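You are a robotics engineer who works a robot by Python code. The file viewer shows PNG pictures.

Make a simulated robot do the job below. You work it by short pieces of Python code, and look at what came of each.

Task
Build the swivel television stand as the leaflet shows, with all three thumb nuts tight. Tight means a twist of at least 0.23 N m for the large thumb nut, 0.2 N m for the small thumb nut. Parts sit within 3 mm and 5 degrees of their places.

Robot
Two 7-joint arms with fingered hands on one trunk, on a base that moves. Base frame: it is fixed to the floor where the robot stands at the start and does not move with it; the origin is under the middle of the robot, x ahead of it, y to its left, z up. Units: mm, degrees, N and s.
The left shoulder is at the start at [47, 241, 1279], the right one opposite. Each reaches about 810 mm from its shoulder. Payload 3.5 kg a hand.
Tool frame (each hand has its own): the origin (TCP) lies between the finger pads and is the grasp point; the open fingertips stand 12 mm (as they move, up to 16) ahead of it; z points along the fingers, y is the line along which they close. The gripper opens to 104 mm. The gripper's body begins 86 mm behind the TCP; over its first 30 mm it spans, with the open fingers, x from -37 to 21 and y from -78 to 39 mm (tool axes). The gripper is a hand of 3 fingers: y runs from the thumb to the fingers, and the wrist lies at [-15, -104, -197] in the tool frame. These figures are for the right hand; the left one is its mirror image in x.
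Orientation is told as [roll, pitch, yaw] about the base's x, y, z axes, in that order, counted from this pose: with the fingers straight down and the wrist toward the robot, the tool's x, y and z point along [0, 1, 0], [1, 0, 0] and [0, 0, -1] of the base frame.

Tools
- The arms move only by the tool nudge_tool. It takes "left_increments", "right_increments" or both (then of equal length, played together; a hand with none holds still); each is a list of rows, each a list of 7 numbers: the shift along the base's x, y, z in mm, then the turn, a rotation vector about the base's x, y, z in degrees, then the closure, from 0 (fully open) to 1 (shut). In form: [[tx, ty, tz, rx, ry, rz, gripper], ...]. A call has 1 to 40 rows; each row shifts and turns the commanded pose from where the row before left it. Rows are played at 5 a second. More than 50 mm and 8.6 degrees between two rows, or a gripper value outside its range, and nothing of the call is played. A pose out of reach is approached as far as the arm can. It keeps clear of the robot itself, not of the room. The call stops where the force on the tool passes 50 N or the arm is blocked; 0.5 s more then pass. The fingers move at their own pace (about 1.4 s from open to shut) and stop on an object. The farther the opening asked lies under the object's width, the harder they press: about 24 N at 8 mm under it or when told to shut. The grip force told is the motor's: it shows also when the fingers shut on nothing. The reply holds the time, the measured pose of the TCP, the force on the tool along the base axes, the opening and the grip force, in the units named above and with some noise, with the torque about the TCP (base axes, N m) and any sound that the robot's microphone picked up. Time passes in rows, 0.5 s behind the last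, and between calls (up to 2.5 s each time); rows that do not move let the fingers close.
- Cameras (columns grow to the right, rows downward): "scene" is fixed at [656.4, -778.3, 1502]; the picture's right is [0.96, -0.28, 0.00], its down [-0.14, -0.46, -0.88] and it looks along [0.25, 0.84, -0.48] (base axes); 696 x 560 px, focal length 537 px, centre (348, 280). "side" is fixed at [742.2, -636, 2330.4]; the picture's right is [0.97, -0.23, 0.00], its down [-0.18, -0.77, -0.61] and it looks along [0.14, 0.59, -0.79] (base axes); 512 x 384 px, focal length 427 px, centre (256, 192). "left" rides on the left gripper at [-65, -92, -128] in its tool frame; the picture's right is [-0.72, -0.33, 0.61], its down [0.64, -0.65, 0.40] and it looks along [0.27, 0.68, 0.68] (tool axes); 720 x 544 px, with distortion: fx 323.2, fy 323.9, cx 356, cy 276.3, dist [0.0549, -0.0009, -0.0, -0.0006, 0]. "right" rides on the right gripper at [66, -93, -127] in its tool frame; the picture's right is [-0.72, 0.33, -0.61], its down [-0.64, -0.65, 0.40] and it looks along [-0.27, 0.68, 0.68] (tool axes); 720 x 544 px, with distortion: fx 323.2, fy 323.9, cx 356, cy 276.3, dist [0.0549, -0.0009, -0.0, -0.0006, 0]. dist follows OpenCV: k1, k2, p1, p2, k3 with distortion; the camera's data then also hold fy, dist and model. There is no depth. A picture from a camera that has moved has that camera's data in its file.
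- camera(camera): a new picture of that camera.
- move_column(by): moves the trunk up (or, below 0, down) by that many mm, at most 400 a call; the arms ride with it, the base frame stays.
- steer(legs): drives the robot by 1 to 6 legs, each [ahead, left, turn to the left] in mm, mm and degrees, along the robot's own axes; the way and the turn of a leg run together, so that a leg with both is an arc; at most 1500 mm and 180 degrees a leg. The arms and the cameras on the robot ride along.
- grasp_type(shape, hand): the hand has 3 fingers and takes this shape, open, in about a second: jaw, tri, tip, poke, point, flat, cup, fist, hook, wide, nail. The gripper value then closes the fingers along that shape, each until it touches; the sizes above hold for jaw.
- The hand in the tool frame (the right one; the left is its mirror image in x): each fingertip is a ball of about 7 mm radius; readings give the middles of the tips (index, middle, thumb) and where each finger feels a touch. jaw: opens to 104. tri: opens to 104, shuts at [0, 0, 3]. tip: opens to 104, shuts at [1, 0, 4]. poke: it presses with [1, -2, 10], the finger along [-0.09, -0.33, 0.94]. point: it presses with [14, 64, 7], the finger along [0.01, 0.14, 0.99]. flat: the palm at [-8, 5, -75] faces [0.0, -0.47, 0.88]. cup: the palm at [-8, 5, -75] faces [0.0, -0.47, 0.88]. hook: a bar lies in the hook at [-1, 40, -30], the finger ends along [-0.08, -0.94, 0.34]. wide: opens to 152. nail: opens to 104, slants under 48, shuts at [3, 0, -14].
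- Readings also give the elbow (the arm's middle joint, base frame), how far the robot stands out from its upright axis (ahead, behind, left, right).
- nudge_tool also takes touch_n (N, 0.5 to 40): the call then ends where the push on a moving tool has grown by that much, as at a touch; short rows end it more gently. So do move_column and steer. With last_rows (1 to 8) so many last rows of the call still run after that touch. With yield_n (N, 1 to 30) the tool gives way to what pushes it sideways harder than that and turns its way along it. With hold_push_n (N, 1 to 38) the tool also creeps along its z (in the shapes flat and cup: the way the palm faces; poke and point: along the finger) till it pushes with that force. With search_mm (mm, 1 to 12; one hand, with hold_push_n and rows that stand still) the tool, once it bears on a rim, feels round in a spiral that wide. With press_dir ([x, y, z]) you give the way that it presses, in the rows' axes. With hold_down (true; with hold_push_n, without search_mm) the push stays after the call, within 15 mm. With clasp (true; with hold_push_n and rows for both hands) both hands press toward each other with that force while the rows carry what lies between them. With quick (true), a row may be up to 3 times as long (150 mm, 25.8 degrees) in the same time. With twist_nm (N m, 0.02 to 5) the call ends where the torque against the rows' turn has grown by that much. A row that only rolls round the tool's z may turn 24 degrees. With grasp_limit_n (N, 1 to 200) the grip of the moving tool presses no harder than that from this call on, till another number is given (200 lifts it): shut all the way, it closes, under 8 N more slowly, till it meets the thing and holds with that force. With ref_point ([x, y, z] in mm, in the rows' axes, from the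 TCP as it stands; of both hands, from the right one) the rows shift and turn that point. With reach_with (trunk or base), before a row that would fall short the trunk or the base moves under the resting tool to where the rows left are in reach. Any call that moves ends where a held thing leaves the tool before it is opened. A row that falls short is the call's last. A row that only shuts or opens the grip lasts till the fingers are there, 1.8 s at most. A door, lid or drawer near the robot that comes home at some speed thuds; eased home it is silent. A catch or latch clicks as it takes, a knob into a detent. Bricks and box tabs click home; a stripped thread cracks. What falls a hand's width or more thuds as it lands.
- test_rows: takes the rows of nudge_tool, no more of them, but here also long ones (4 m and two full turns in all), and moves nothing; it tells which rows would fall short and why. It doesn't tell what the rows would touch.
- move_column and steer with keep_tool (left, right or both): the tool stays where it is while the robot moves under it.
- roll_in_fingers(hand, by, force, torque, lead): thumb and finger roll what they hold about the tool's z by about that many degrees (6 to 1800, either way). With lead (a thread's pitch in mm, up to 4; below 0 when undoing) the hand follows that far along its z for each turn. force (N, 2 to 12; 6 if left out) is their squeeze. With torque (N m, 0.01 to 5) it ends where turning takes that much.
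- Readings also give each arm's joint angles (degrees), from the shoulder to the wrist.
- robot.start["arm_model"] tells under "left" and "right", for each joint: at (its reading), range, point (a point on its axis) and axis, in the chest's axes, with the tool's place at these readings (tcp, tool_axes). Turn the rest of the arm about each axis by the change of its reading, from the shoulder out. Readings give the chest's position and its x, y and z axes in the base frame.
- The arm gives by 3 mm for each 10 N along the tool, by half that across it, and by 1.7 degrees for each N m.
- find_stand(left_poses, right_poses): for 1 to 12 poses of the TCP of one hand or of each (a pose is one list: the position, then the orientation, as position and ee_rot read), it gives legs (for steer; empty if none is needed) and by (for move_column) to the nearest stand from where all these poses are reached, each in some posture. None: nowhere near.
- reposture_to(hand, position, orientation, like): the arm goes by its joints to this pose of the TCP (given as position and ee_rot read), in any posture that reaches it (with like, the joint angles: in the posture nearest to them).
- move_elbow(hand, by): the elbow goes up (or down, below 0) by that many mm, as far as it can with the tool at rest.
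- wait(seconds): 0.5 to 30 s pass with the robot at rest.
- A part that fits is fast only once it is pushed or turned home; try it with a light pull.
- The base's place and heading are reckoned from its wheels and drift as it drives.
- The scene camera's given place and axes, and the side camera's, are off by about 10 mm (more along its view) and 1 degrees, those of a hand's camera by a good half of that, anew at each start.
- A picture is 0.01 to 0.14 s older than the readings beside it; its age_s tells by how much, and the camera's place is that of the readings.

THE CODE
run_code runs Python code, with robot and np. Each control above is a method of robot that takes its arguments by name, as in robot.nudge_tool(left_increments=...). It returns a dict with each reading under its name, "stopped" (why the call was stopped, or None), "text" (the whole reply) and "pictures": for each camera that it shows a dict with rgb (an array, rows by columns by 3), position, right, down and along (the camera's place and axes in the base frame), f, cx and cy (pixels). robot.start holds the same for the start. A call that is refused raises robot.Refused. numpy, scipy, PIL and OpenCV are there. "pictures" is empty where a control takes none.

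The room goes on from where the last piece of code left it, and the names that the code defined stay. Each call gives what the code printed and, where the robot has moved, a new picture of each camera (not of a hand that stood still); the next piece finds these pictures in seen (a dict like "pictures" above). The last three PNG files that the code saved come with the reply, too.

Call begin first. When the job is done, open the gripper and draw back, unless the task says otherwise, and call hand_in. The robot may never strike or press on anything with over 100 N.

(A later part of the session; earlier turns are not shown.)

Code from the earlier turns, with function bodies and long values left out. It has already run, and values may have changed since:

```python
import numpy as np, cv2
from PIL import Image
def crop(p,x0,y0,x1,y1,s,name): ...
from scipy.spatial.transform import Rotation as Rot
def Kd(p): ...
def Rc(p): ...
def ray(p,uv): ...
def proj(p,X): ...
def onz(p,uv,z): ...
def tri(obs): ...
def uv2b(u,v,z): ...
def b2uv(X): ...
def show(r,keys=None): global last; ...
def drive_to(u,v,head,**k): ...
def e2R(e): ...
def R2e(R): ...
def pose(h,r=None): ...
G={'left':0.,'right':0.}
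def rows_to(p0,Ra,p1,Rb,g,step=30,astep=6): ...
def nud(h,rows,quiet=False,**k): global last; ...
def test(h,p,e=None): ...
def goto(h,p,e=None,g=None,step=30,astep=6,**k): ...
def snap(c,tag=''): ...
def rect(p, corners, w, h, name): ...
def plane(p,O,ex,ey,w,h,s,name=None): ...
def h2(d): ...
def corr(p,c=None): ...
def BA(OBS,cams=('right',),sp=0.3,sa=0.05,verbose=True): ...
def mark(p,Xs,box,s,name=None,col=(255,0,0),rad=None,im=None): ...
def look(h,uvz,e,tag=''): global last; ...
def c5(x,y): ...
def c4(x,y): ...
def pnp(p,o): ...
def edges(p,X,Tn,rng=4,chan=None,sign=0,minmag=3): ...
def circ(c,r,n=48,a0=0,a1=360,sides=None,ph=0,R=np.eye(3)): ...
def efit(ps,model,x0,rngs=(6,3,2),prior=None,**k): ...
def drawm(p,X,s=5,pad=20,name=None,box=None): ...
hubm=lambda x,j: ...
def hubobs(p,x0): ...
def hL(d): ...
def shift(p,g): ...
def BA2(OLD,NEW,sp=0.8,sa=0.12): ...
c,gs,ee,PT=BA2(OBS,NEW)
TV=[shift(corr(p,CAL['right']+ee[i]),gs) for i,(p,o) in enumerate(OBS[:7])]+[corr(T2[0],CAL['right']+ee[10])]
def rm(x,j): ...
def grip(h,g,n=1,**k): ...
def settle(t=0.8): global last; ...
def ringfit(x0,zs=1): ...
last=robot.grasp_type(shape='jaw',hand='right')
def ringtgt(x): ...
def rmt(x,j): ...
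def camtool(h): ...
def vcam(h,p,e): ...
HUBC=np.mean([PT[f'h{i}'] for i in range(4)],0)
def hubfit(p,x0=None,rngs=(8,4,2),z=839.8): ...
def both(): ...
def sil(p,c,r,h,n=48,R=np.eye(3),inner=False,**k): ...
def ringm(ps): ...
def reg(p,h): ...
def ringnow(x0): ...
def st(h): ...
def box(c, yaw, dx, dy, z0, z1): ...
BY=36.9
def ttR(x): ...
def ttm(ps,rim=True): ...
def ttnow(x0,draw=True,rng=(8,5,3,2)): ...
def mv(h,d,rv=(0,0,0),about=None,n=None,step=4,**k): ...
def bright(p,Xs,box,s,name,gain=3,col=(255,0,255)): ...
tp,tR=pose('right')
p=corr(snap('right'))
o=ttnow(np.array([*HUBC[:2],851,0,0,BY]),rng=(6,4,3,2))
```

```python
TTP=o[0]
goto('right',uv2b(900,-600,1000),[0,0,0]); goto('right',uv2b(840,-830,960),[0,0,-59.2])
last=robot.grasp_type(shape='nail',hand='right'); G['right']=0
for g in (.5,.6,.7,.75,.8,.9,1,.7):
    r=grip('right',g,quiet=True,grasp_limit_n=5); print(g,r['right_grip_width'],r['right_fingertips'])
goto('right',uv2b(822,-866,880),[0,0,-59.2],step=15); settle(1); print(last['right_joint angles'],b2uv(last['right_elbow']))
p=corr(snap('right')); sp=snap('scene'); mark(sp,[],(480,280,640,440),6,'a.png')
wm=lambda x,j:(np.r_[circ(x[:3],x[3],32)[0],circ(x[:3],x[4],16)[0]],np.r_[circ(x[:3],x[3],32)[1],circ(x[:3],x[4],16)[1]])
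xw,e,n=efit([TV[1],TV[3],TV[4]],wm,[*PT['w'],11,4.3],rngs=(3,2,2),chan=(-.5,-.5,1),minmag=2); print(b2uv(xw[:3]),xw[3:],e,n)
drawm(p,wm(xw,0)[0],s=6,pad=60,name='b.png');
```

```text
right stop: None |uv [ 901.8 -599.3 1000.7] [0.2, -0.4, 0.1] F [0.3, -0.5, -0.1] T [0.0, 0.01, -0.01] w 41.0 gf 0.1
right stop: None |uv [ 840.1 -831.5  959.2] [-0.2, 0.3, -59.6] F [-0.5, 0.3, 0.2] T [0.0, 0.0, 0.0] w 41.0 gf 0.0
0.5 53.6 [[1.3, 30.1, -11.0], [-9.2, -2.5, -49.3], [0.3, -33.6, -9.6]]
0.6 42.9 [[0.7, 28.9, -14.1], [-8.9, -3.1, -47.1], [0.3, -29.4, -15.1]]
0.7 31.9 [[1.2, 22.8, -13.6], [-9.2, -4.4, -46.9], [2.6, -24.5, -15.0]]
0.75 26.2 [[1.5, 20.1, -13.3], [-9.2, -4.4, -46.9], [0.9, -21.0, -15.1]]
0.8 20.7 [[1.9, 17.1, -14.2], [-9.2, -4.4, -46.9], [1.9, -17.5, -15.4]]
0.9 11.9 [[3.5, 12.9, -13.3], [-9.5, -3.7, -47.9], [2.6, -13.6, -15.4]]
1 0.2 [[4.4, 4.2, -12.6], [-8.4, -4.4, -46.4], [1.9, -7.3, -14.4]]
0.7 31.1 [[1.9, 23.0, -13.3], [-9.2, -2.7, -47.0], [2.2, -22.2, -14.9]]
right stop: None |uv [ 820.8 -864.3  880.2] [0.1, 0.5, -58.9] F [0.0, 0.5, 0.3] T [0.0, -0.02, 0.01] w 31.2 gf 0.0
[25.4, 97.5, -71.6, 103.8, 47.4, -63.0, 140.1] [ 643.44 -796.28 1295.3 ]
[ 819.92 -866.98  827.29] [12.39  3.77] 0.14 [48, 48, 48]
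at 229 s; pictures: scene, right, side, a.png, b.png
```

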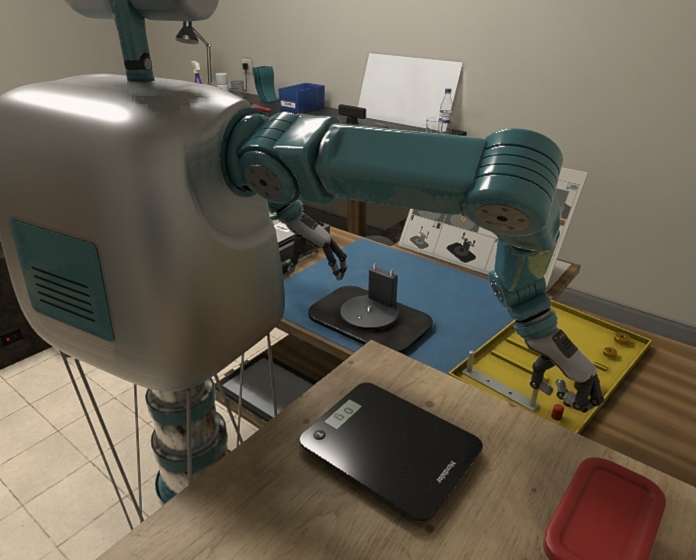

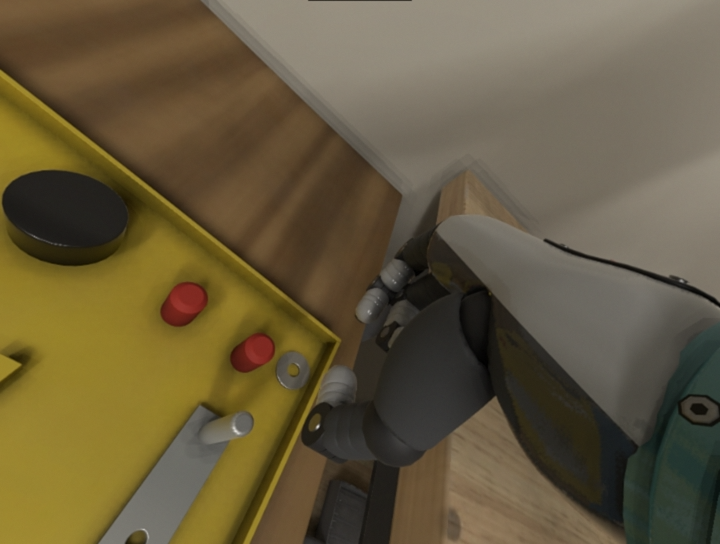

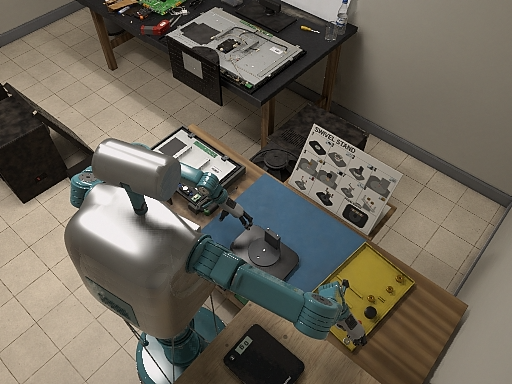

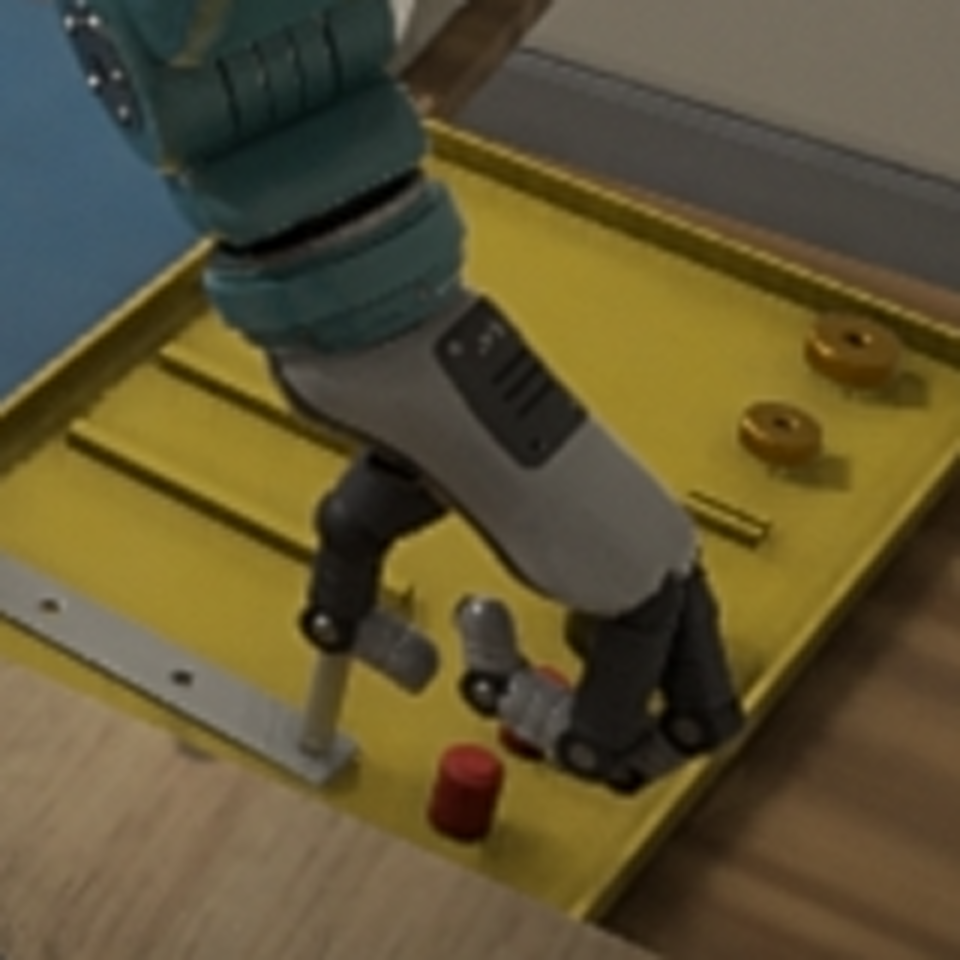

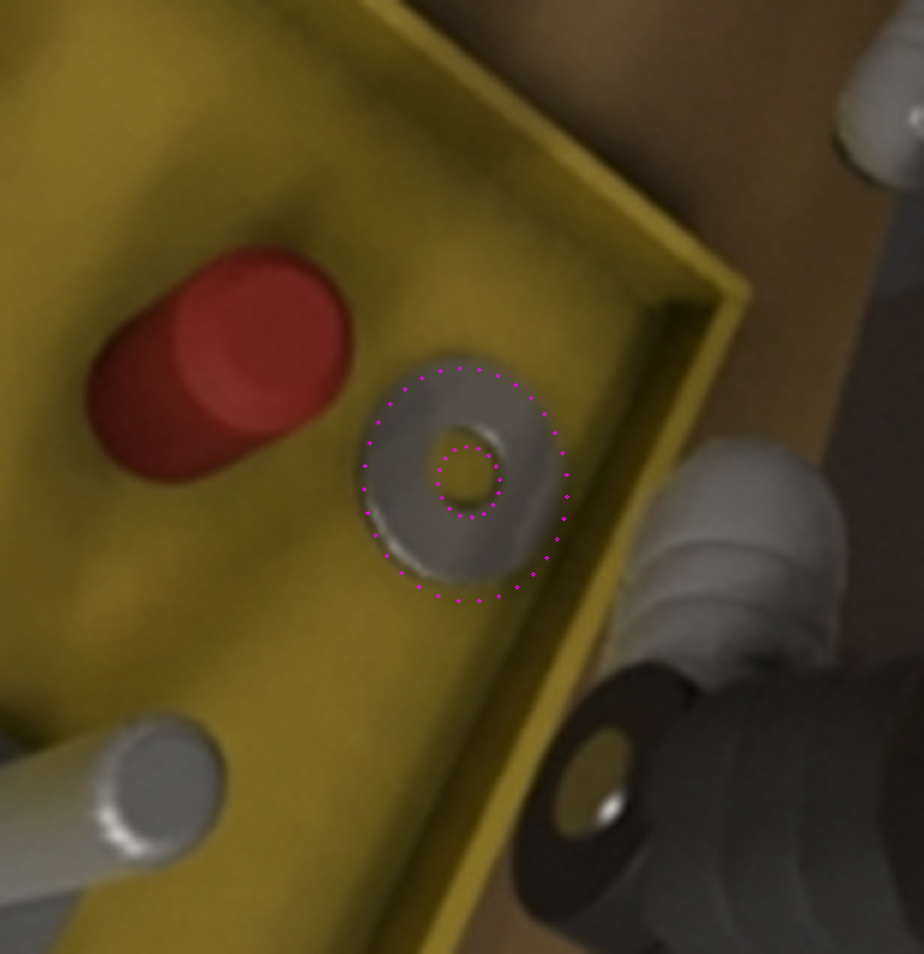

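```python
goto('right',uv2b(850,-800,950),[0,0,-50],step=20); settle(1)
def toolview(p,name,x=0,s=6,y0=-80,z0=-100,w=160,h=130,h_='right',sgn=1):
    tp,tR=pose(h_); O=tp+tR@[x,sgn*y0,z0]; im=plane(p,O,sgn*tR[:,1],tR[:,2],w,h,s); im=np.ascontiguousarray(im)
    for t in range(-200,200,10):
        c=(255,255,0) if t==0 else (0,200,255)
        for z in range(-200,100,10): cv2.circle(im,(int((t-y0)*s),int((z-z0)*s)),2 if (t==0 or z==0) else 1,(255,0,0) if (t==0 or z==0) else (0,255,255),-1)
    Image.fromarray(im).save(name)
sp=corr(shift(snap('scene'),gs)); toolview(sp,'a.png',x=0); toolview(sp,'b.png',x=-11); print(last['right_fingertips'])
```

```text
right stop: None |uv [ 851.6 -801.9  950.8] [0.0, -0.4, -50.2] F [0.2, 0.1, 0.1] T [0.01, 0.0, 0.01] w 31.2 gf 0.0
[[1.9, 23.0, -13.3], [-9.2, -2.7, -47.0], [2.3, -24.3, -15.4]]
at 231 s; pictures: scene, right, side, a.png, b.png
```

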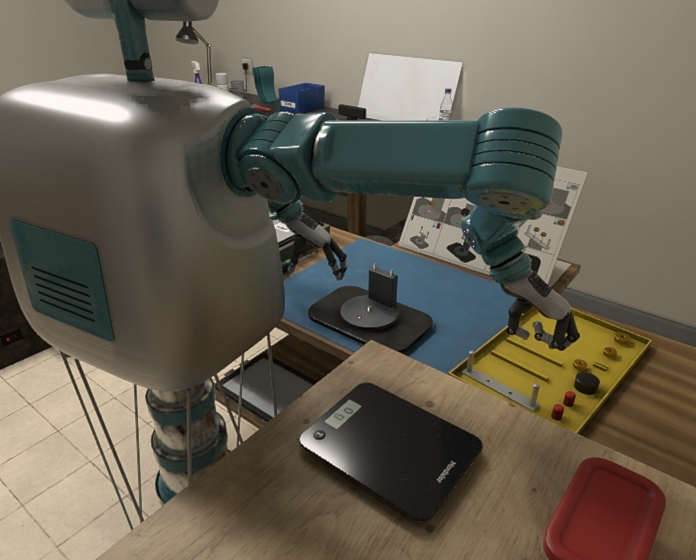

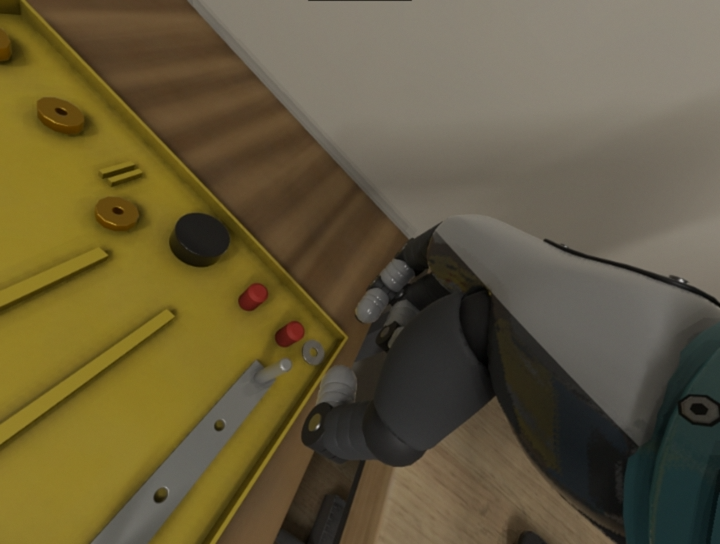

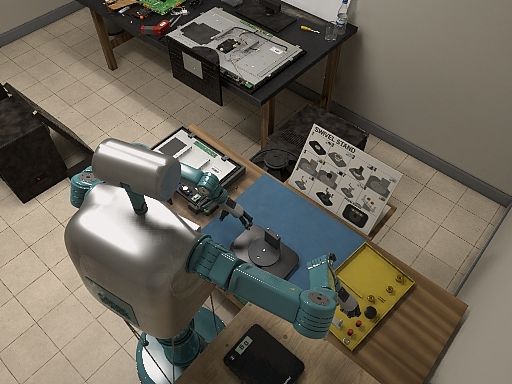

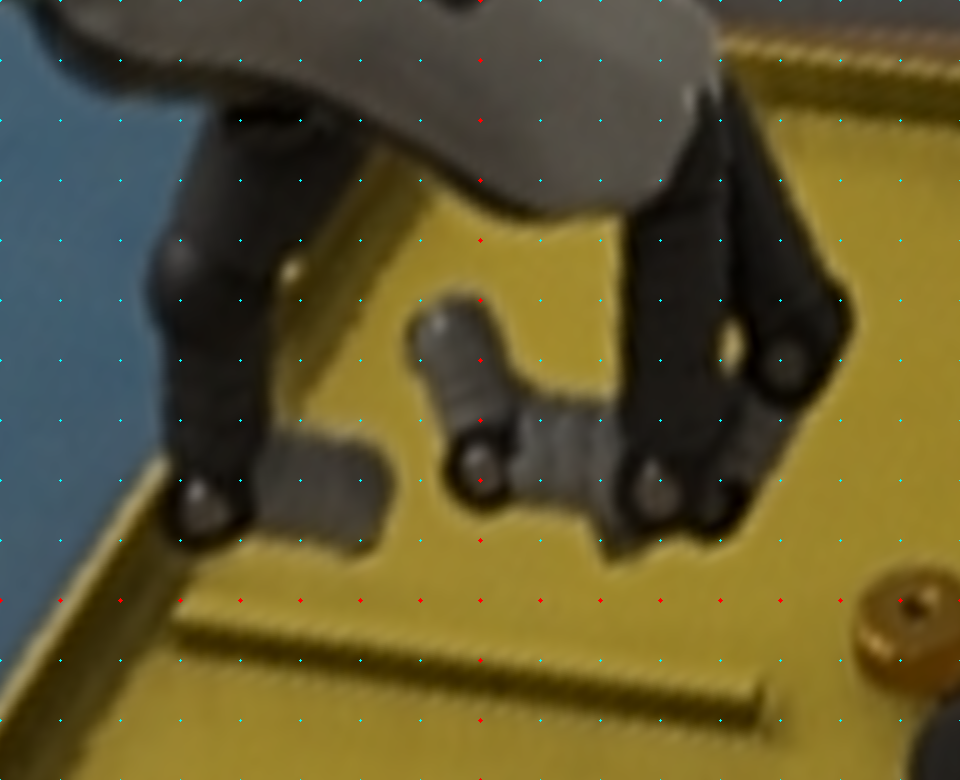

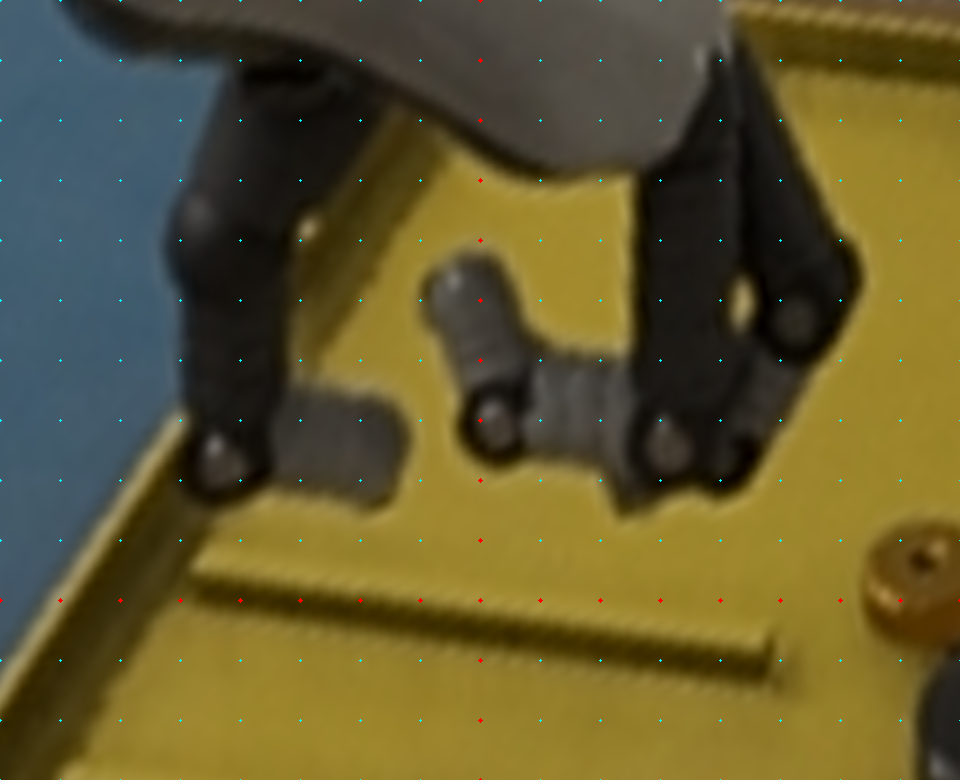

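```python
for shp in ('tip','tri'):
    last=robot.grasp_type(shape=shp,hand='right'); G['right']=0
    for g in (.7,.85,.93,1,.7):
        r=grip('right',g,quiet=True,grasp_limit_n=200); print(shp,g,r['right_grip_width'],r['right_fingertips'])
    sp=corr(shift(snap('scene'),gs)); toolview(sp,'a.png' if shp=='tip' else 'b.png',x=0,s=5)
print(b2uv(PT['pR']),b2uv(PT['pL']),np.linalg.norm(PT['pR']-PT['pL']))
```

```text
tip 0.7 34.0 [[0.1, 21.3, 3.3], [-8.4, -4.2, -47.2], [0.8, -24.7, 2.8]]
tip 0.85 13.0 [[0.6, 12.3, 3.8], [-8.4, -4.0, -47.8], [-0.2, -14.2, 2.8]]
tip 0.93 5.5 [[0.7, 8.3, 4.0], [-8.4, -4.0, -47.8], [0.4, -10.4, 3.2]]
tip 1 0.1 [[2.3, 3.3, 4.0], [-9.1, -4.1, -49.8], [-0.8, -5.0, 3.2]]
tip 0.7 30.6 [[-0.1, 22.7, 3.5], [-9.4, -2.2, -47.5], [-0.3, -23.3, 2.5]]
tri 0.7 31.8 [[8.5, 20.2, 3.5], [-8.6, 23.8, 2.7], [-0.3, -19.9, 1.8]]
tri 0.85 14.0 [[8.7, 13.4, 4.6], [-9.3, 14.3, 3.8], [-0.1, -14.7, 2.8]]
tri 0.93 8.6 [[7.8, 6.7, 2.7], [-9.3, 8.3, 2.1], [1.0, -3.1, -0.4]]
tri 1 0.0 [[8.9, 4.1, 3.6], [-7.7, 2.7, 3.0], [1.0, -2.4, 2.3]]
tri 0.7 31.8 [[8.6, 22.3, 4.0], [-8.9, 23.2, 4.0], [0.3, -24.2, 3.6]]
[ 849.68 -815.6   874.11] [ 861.6  -683.35  876.25] 132.80217449586004
at 246 s; pictures: scene, side, a.png, b.png
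```

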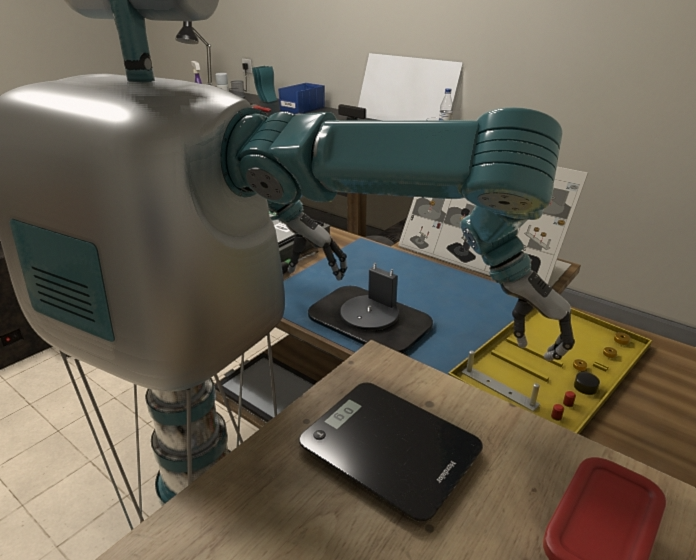

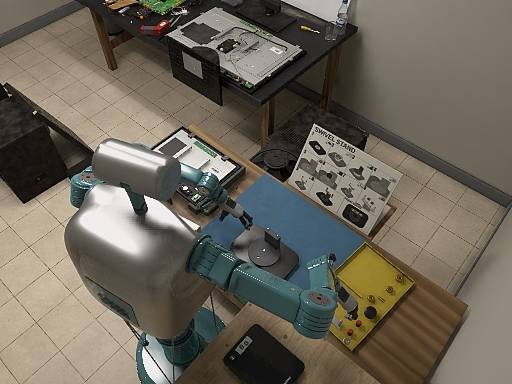

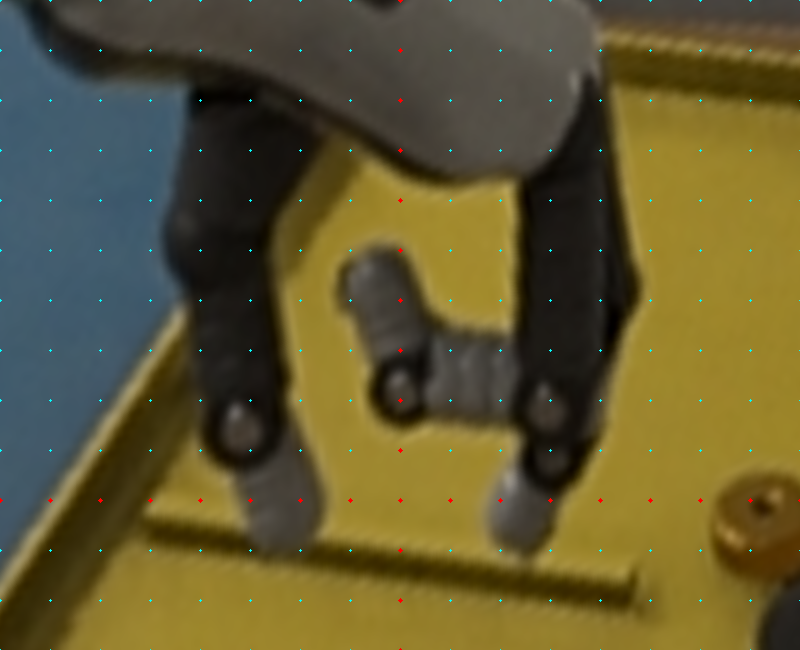

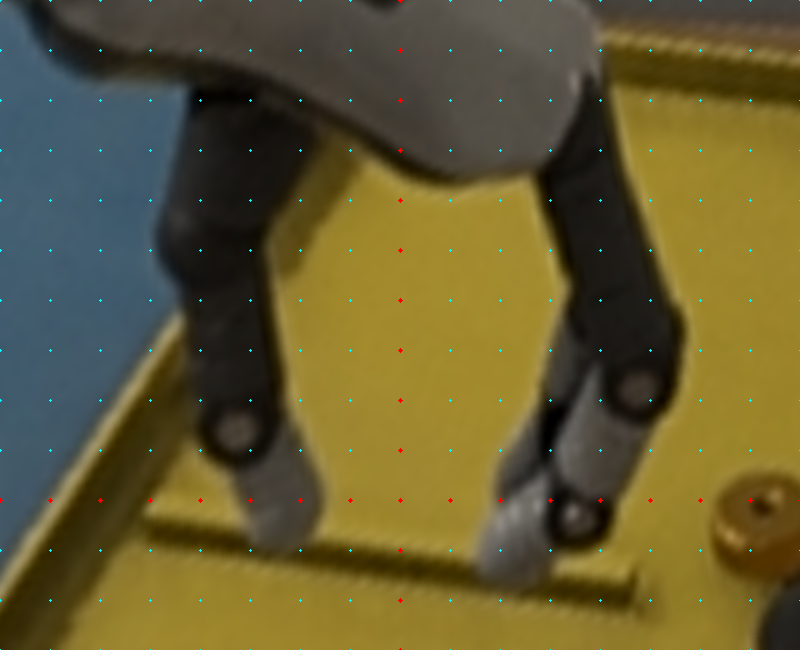

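```python
last=robot.grasp_type(shape='tip',hand='right'); G['right']=0; grip('right',.72,quiet=True)
def barR(x): return Rot.from_rotvec([x[3],x[4],0],degrees=True).as_matrix()@Rot.from_euler('z',x[5],degrees=True).as_matrix()
def line(a,b,n):
    t=np.linspace(0.08,.92,n)[:,None]; d=(b-a)/np.linalg.norm(b-a); return a+(b-a)*t,np.tile(d,(n,1))
BD=dict(L=150,W=24,t=5,ps=66,pr=5,ph=45,hs=23,hr=3.5)
def barm(ps,posts=(1,-1)):
    # x: centre of plate top, tilt, yaw (yaw = direction across the bar; bar runs along local y)
    def m(x,j):
        Rm=barR(x); c=x[:3]; ex,ey,ez=Rm.T; cam=ps[j]['position']; out=[]
        for s in (1,-1):
            o=c+s*ex*BD['W']/2; o=o-ez*BD['t']*((cam-o)@ex*s>0); out.append(line(o-ey*BD['L']/2,o+ey*BD['L']/2,18))
            out.append(circ(c+s*ey*BD['hs'],BD['hr'],12,R=Rm))
        for s in posts:
            b=c+s*ey*BD['ps']; w=np.cross(ez,cam-b); w/=np.linalg.norm(w)
            for s2 in (1,-1): out.append(line(b+s2*w*BD['pr']+ez*18,b+s2*w*BD['pr']+ez*BD['ph'],5))
        return np.concatenate([a for a,b in out]),np.concatenate([b for a,b in out])
    return m
x0=np.array([*(PT['bL']+PT['bR'])/2,0,0,30.9])
ps=[TV[0],TV[5],TV[7],TV[3],TV[4]]
def mdim(y,j):
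    BD.update(W=y[4],t=y[5],ps=y[6],pr=y[7],hs=y[8],hr=y[9]); return barm(ps)(np.array([*y[:3],0,0,y[3]]),j)
y,e,n=efit(ps,mdim,[*x0[:3],30.9,24,5,66,5,23,3.5],rngs=(3,2,2),prior=[3,3,3,2,2,2,2,1,1,1]); print(b2uv(y[:3]),y[3:],e,n); mdim(y,0); XB=np.array([*y[:3],0,0,y[3]])
Rr=e2R([0,0,XB[5]-90]); post=XB[:3]-barR(XB)[:,1]*BD['ps']; tgt=post+Rr[:,1]*1
goto('right',[tgt[0],tgt[1],895],Rr,step=15); settle(1)
p=corr(snap('right')); xb,e,n=efit([p],barm([p],(-1,)),XB,rngs=(5,3,2),prior=[5,5,.5,.1,.1,1]); print(b2uv(xb[:3]),xb[3:],e,n)
drawm(p,barm([p],(-1,))(xb,0)[0],s=5,name='a.png',box=(150,330,360,544));
```

```text
[ 855.95 -749.13  830.25] [30.71 23.97 -1.43 66.13  4.78 23.11  3.51] 0.17 [80, 80, 80, 63, 41]
right stop: None |uv [ 847.6 -815.9  895.7] [-0.3, 0.3, -59.5] F [-0.4, -0.5, 0.5] T [0.01, -0.01, 0.01] w 29.7 gf 0.0
[ 856.95 -748.89  830.42] [-0.    0.01 30.86] 0.26 [53]
at 251 s; pictures: scene, right, side, a.png
```

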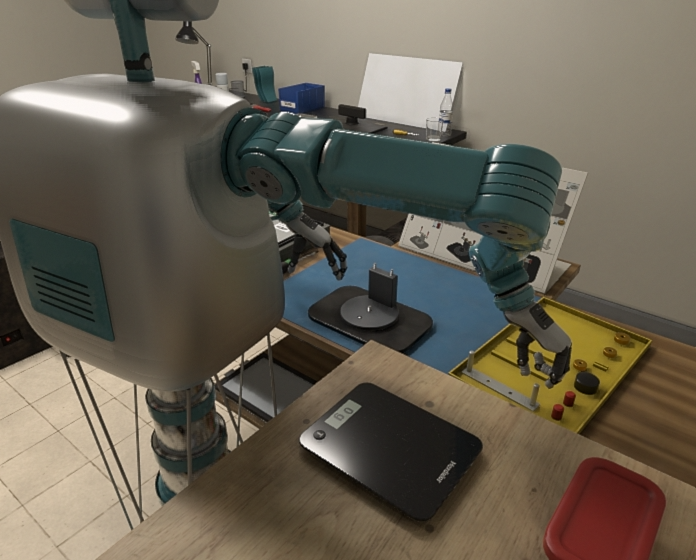

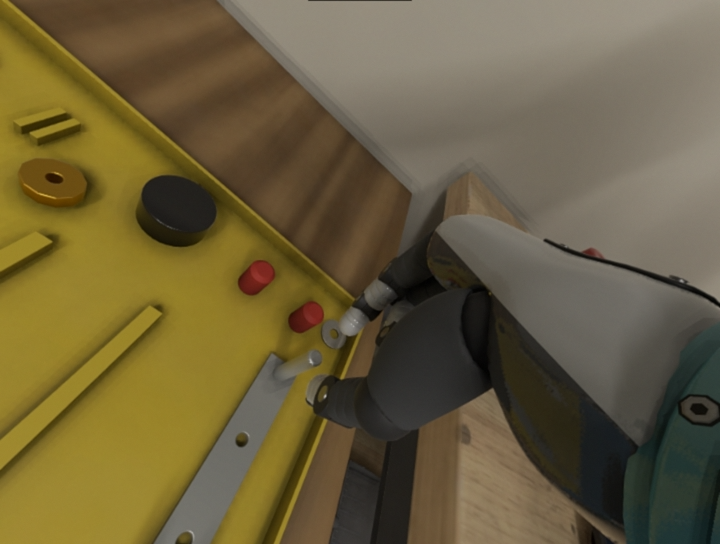

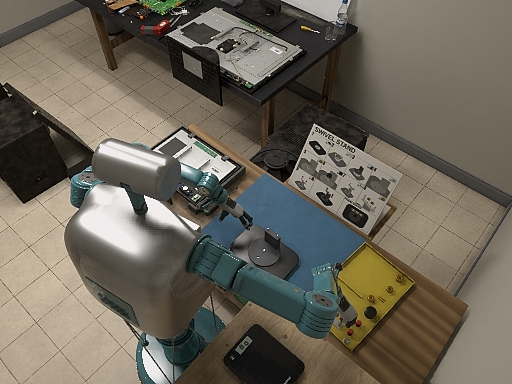

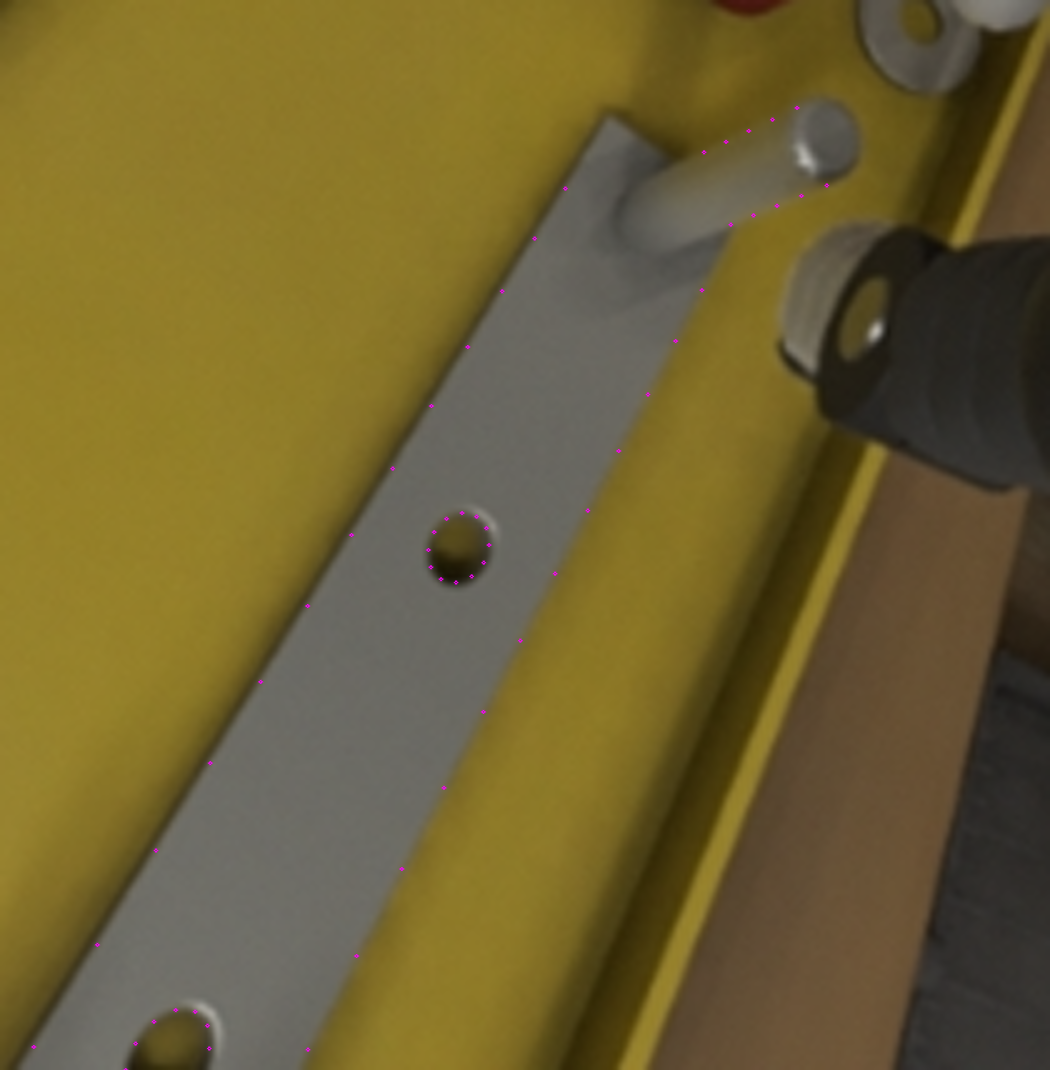

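```python
BD.update(t=0,W=24,ps=66,pr=5,hs=23,hr=3.5)
def fine(h,tgt,R=None,tol=.5,n=3,**k):
    for i in range(n):
        tp,tR=pose(h); d=np.array(tgt)-tp
        rv=np.zeros(3) if R is None else Rot.from_matrix(R@tR.T).as_rotvec(degrees=True)
        if np.linalg.norm(d)<tol and np.linalg.norm(rv)<.4: break
        m=int(max(1,np.ceil(np.linalg.norm(d)/4)))
        r=nud(h,[[*(d/m*(1 if i==0 else .7)),*(rv/m),G[h]]]*m,quiet=True,**k); settle(.5)
        if r['stopped']: print(r['stopped']); break
    st(h)
post=xb[:3]-barR(xb)[:,1]*66; tgt=post+Rr[:,1]*1-Rr[:,0]*.5
fine('right',[tgt[0],tgt[1],866],Rr,touch_n=5)
p=corr(snap('right')); xb,e,n=efit([p],barm([p],(-1,)),xb,rngs=(5,3,2),prior=[5,5,.5,.1,.1,1]); tp,tR=pose('right'); print(e,n,tR.T@(xb[:3]-barR(xb)[:,1]*66-tp))
```

```text
right stop: None |uv [ 850.8 -815.6  865.3] [0.1, -0.2, -59.4] F [0.1, 0.8, -0.2] T [0.0, 0.01, 0.02] w 29.7 gf 0.0
0.09 [44] [ 1.62 -1.14 33.52]
at 256 s; pictures: scene, right, side
```

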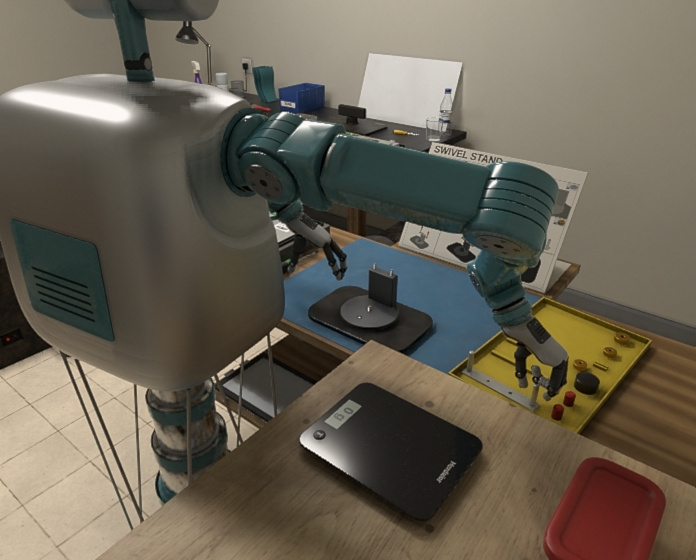

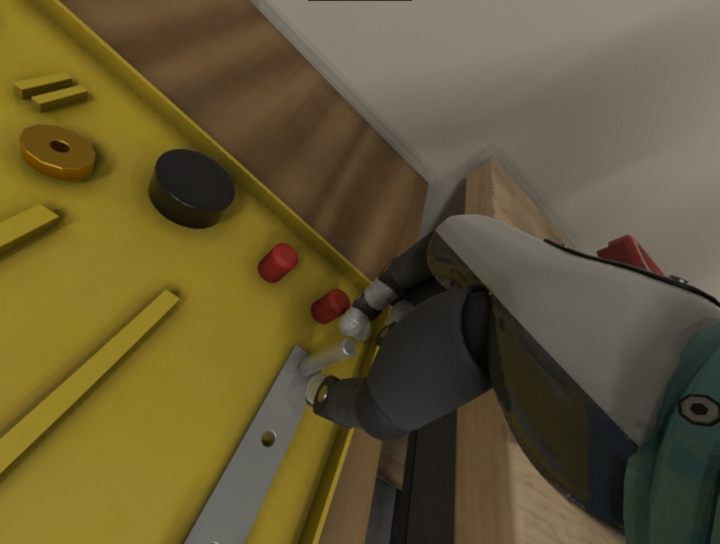

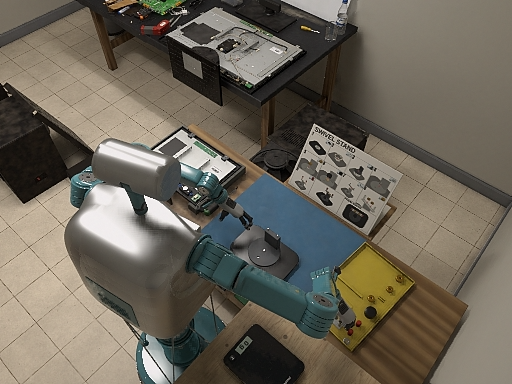

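```python
mv('right',Rr[:,0]*1.0); settle(.5)
grip('right',1,grasp_limit_n=200); settle(.5); st('right'); print(last['right_fingertips'],last['right_touch'])
nud('right',[[0,0,3,0,0,0,1]]*5); settle(1.2); st('right'); print(last['right_fingertips'],last['right_touch'])
p=corr(snap('right')); xb2,e,n=efit([p],barm([p],(-1,)),xb+[0,0,13,0,0,0],rngs=(12,8,5,3,2),prior=[5,5,5,5,5,5]); tp,tR=pose('right'); print(b2uv(xb2[:3]),xb2[3:],e,n)
sp=snap('scene'); mark(sp,[],(440,310,600,440),6,'a.png');
```

```text
right stop: None |uv [ 851.9 -815.2  867.2] [-0.1, 0.5, -59.4] F [0.2, 0.0, -0.6] T [0.02, -0.01, -0.04] w 29.7 gf 0.0
right stop: None |uv [ 852.1 -815.4  866.9] [-0.1, 0.3, -59.4] F [0.1, -0.2, 0.9] T [-0.03, -0.04, -0.01] w 5.4 gf 12.5
right stop: None |uv [ 852.1 -815.3  867. ] [-0.1, 0.4, -59.4] F [0.7, 0.3, 0.5] T [0.01, -0.02, 0.0] w 4.9 gf 12.9
Traceback (most recent call last):
  File "code54", line 3, in <module>
    grip('right',1,grasp_limit_n=200); settle(.5); st('right'); print(last['right_fingertips'],last['right_touch'])
                                                                                               ~~~~^^^^^^^^^^^^^^^
KeyError: 'right_touch'
at 260 s; pictures: scene, right, side
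```

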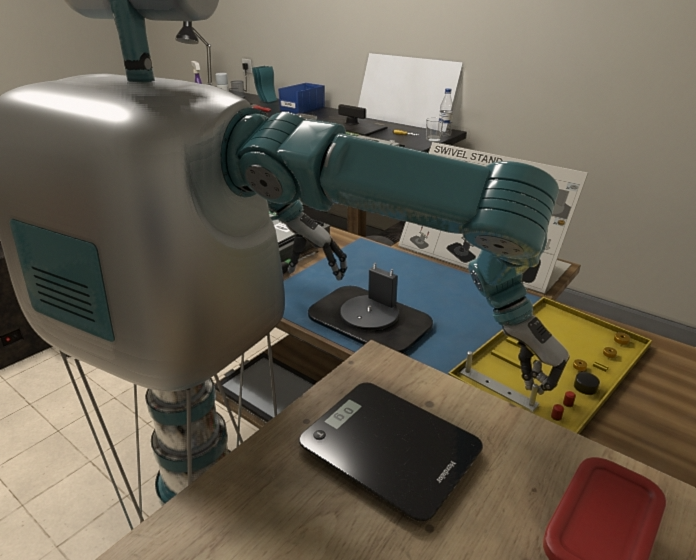

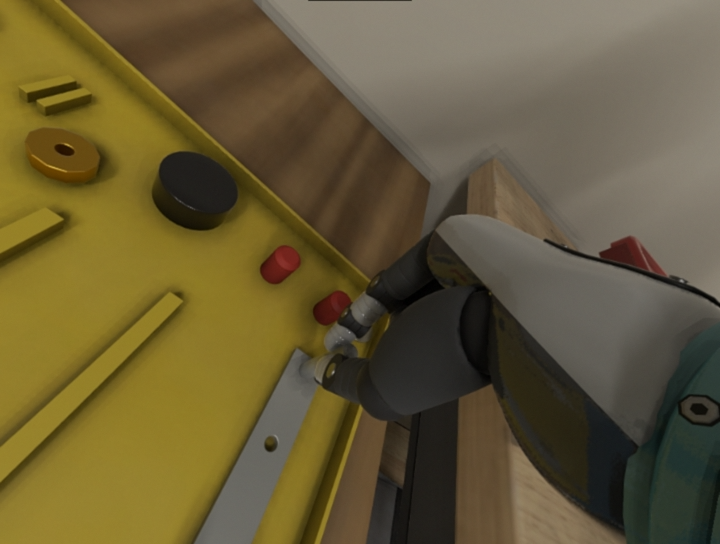

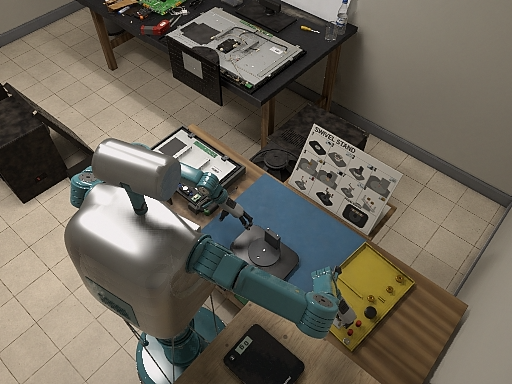

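```python
settle(.5); print('\n'.join(l for l in last['text'].split('\n') if l.startswith('right')))
p=corr(snap('right')); tp,tR=pose('right'); tips=np.array(last['right_fingertips'])@tR.T+tp
bright(p,tips,(280,290,390,410),8,'a.png',gain=1.6)
sp=snap('scene'); mark(sp,[],(490,340,590,430),10,'b.png');
```

```text
right_position: [1168.6, -159.0, 867.0]
right_ee_rot: [-0.1, 0.2, -59.3]
right_force: [0.9, 0.7, -0.3]
right_mean force: [0.02, -0.38, -0.19]
right_wrist_torque: [-0.01, -0.02, 0.02]
right_grip_width: 0.0
right_grip_force: 0.7
right_shape: tip
right_fingertips: [[2.4, 3.1, 3.9], [-9.1, -5.0, -51.0], [-3.4, -7.7, 1.8]]
right_joint angles: [26.1, 89.0, -65.7, 104.4, 45.6, -74.4, 141.5]
right_elbow: [1001.3, -251.4, 1256.2]
at 260 s; pictures: scene, right, side, a.png, b.png
```

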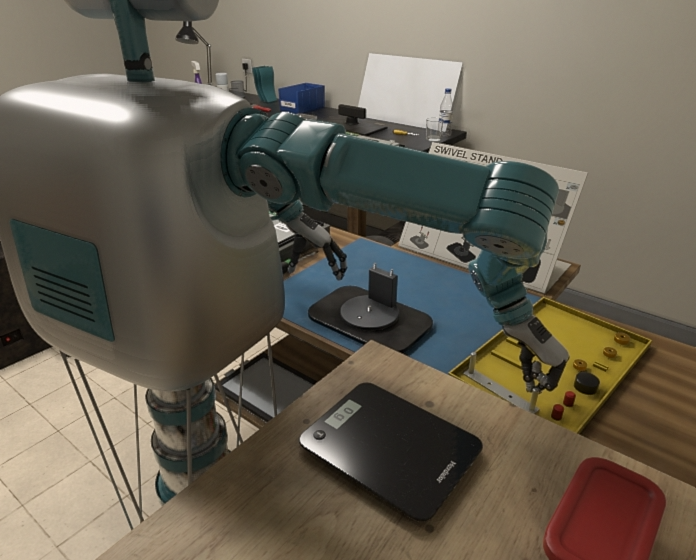

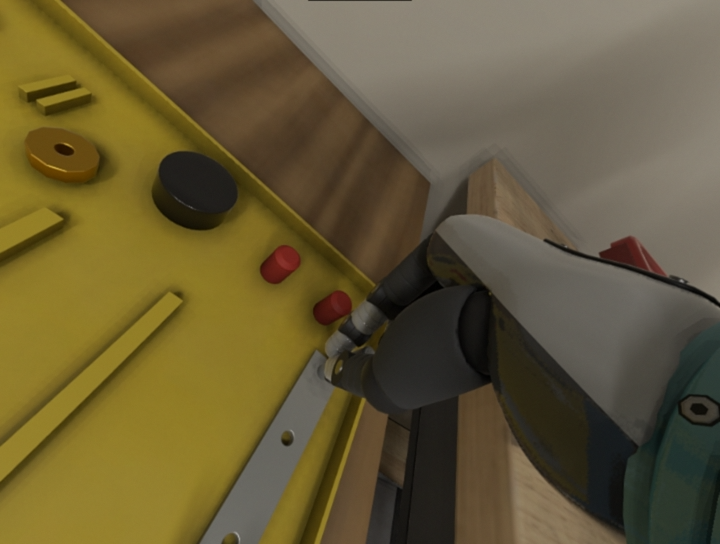

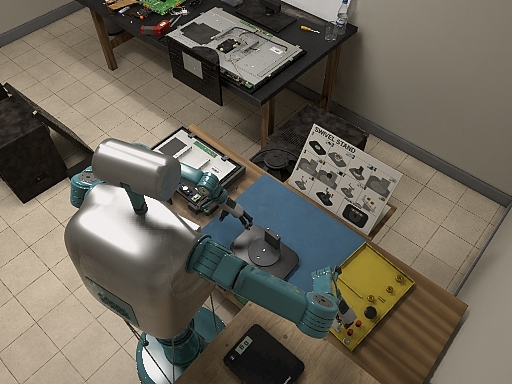

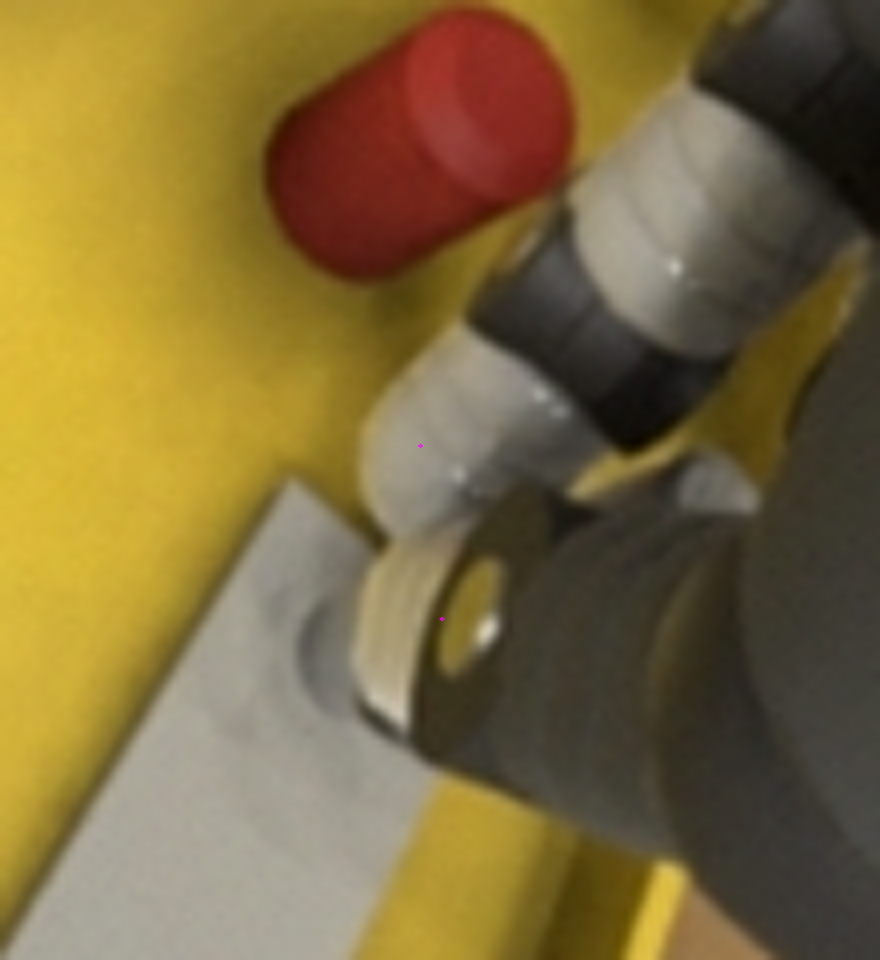

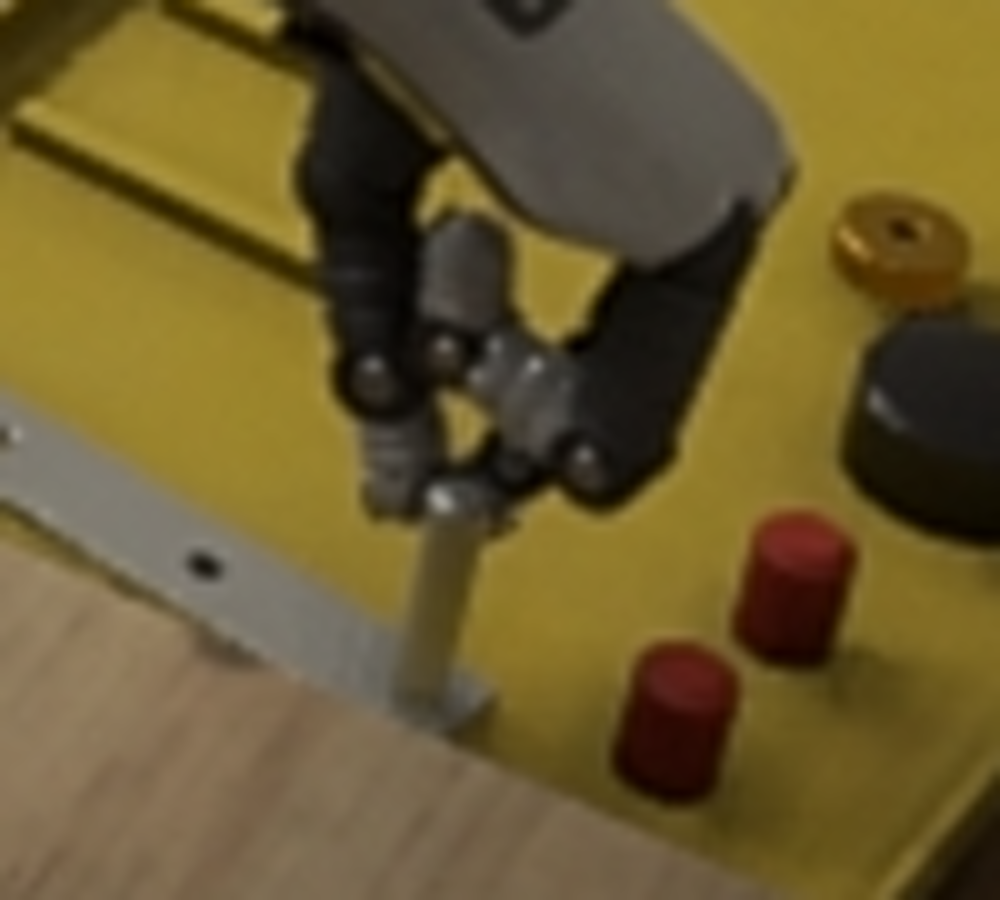

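```python
grip('right',.72); nud('right',[[0,0,10,0,0,0,.72]]*5)
last=robot.grasp_type(shape='tri',hand='right'); G['right']=0; grip('right',.72,quiet=True); settle(.8)
p=corr(snap('right')); xb,e,n=efit([p],barm([p],(-1,)),xb+[-4,-3,0,0,0,-4],rngs=(14,8,5,3,2),prior=[9,9,.5,.1,.1,5]); print(b2uv(xb[:3]),xb[3:],e,n)
drawm(p,barm([p],(-1,))(xb,0)[0],s=4,name='a.png',box=(150,330,360,544));
```

```text
right stop: None |uv [ 852.  -815.4  867. ] [-0.1, 0.2, -59.3] F [0.0, -0.1, 0.2] T [0.01, 0.02, -0.01] w 27.6 gf 0.1
right stop: None |uv [ 851.3 -815.   916.5] [-0.1, 0.2, -59.3] F [-0.3, -0.3, 0.3] T [0.0, -0.02, -0.02] w 27.6 gf 0.0
[ 852.65 -746.27  831.75] [-0.    0.01 26.49] 0.21 [37]
at 266 s; pictures: scene, right, side, a.png
```

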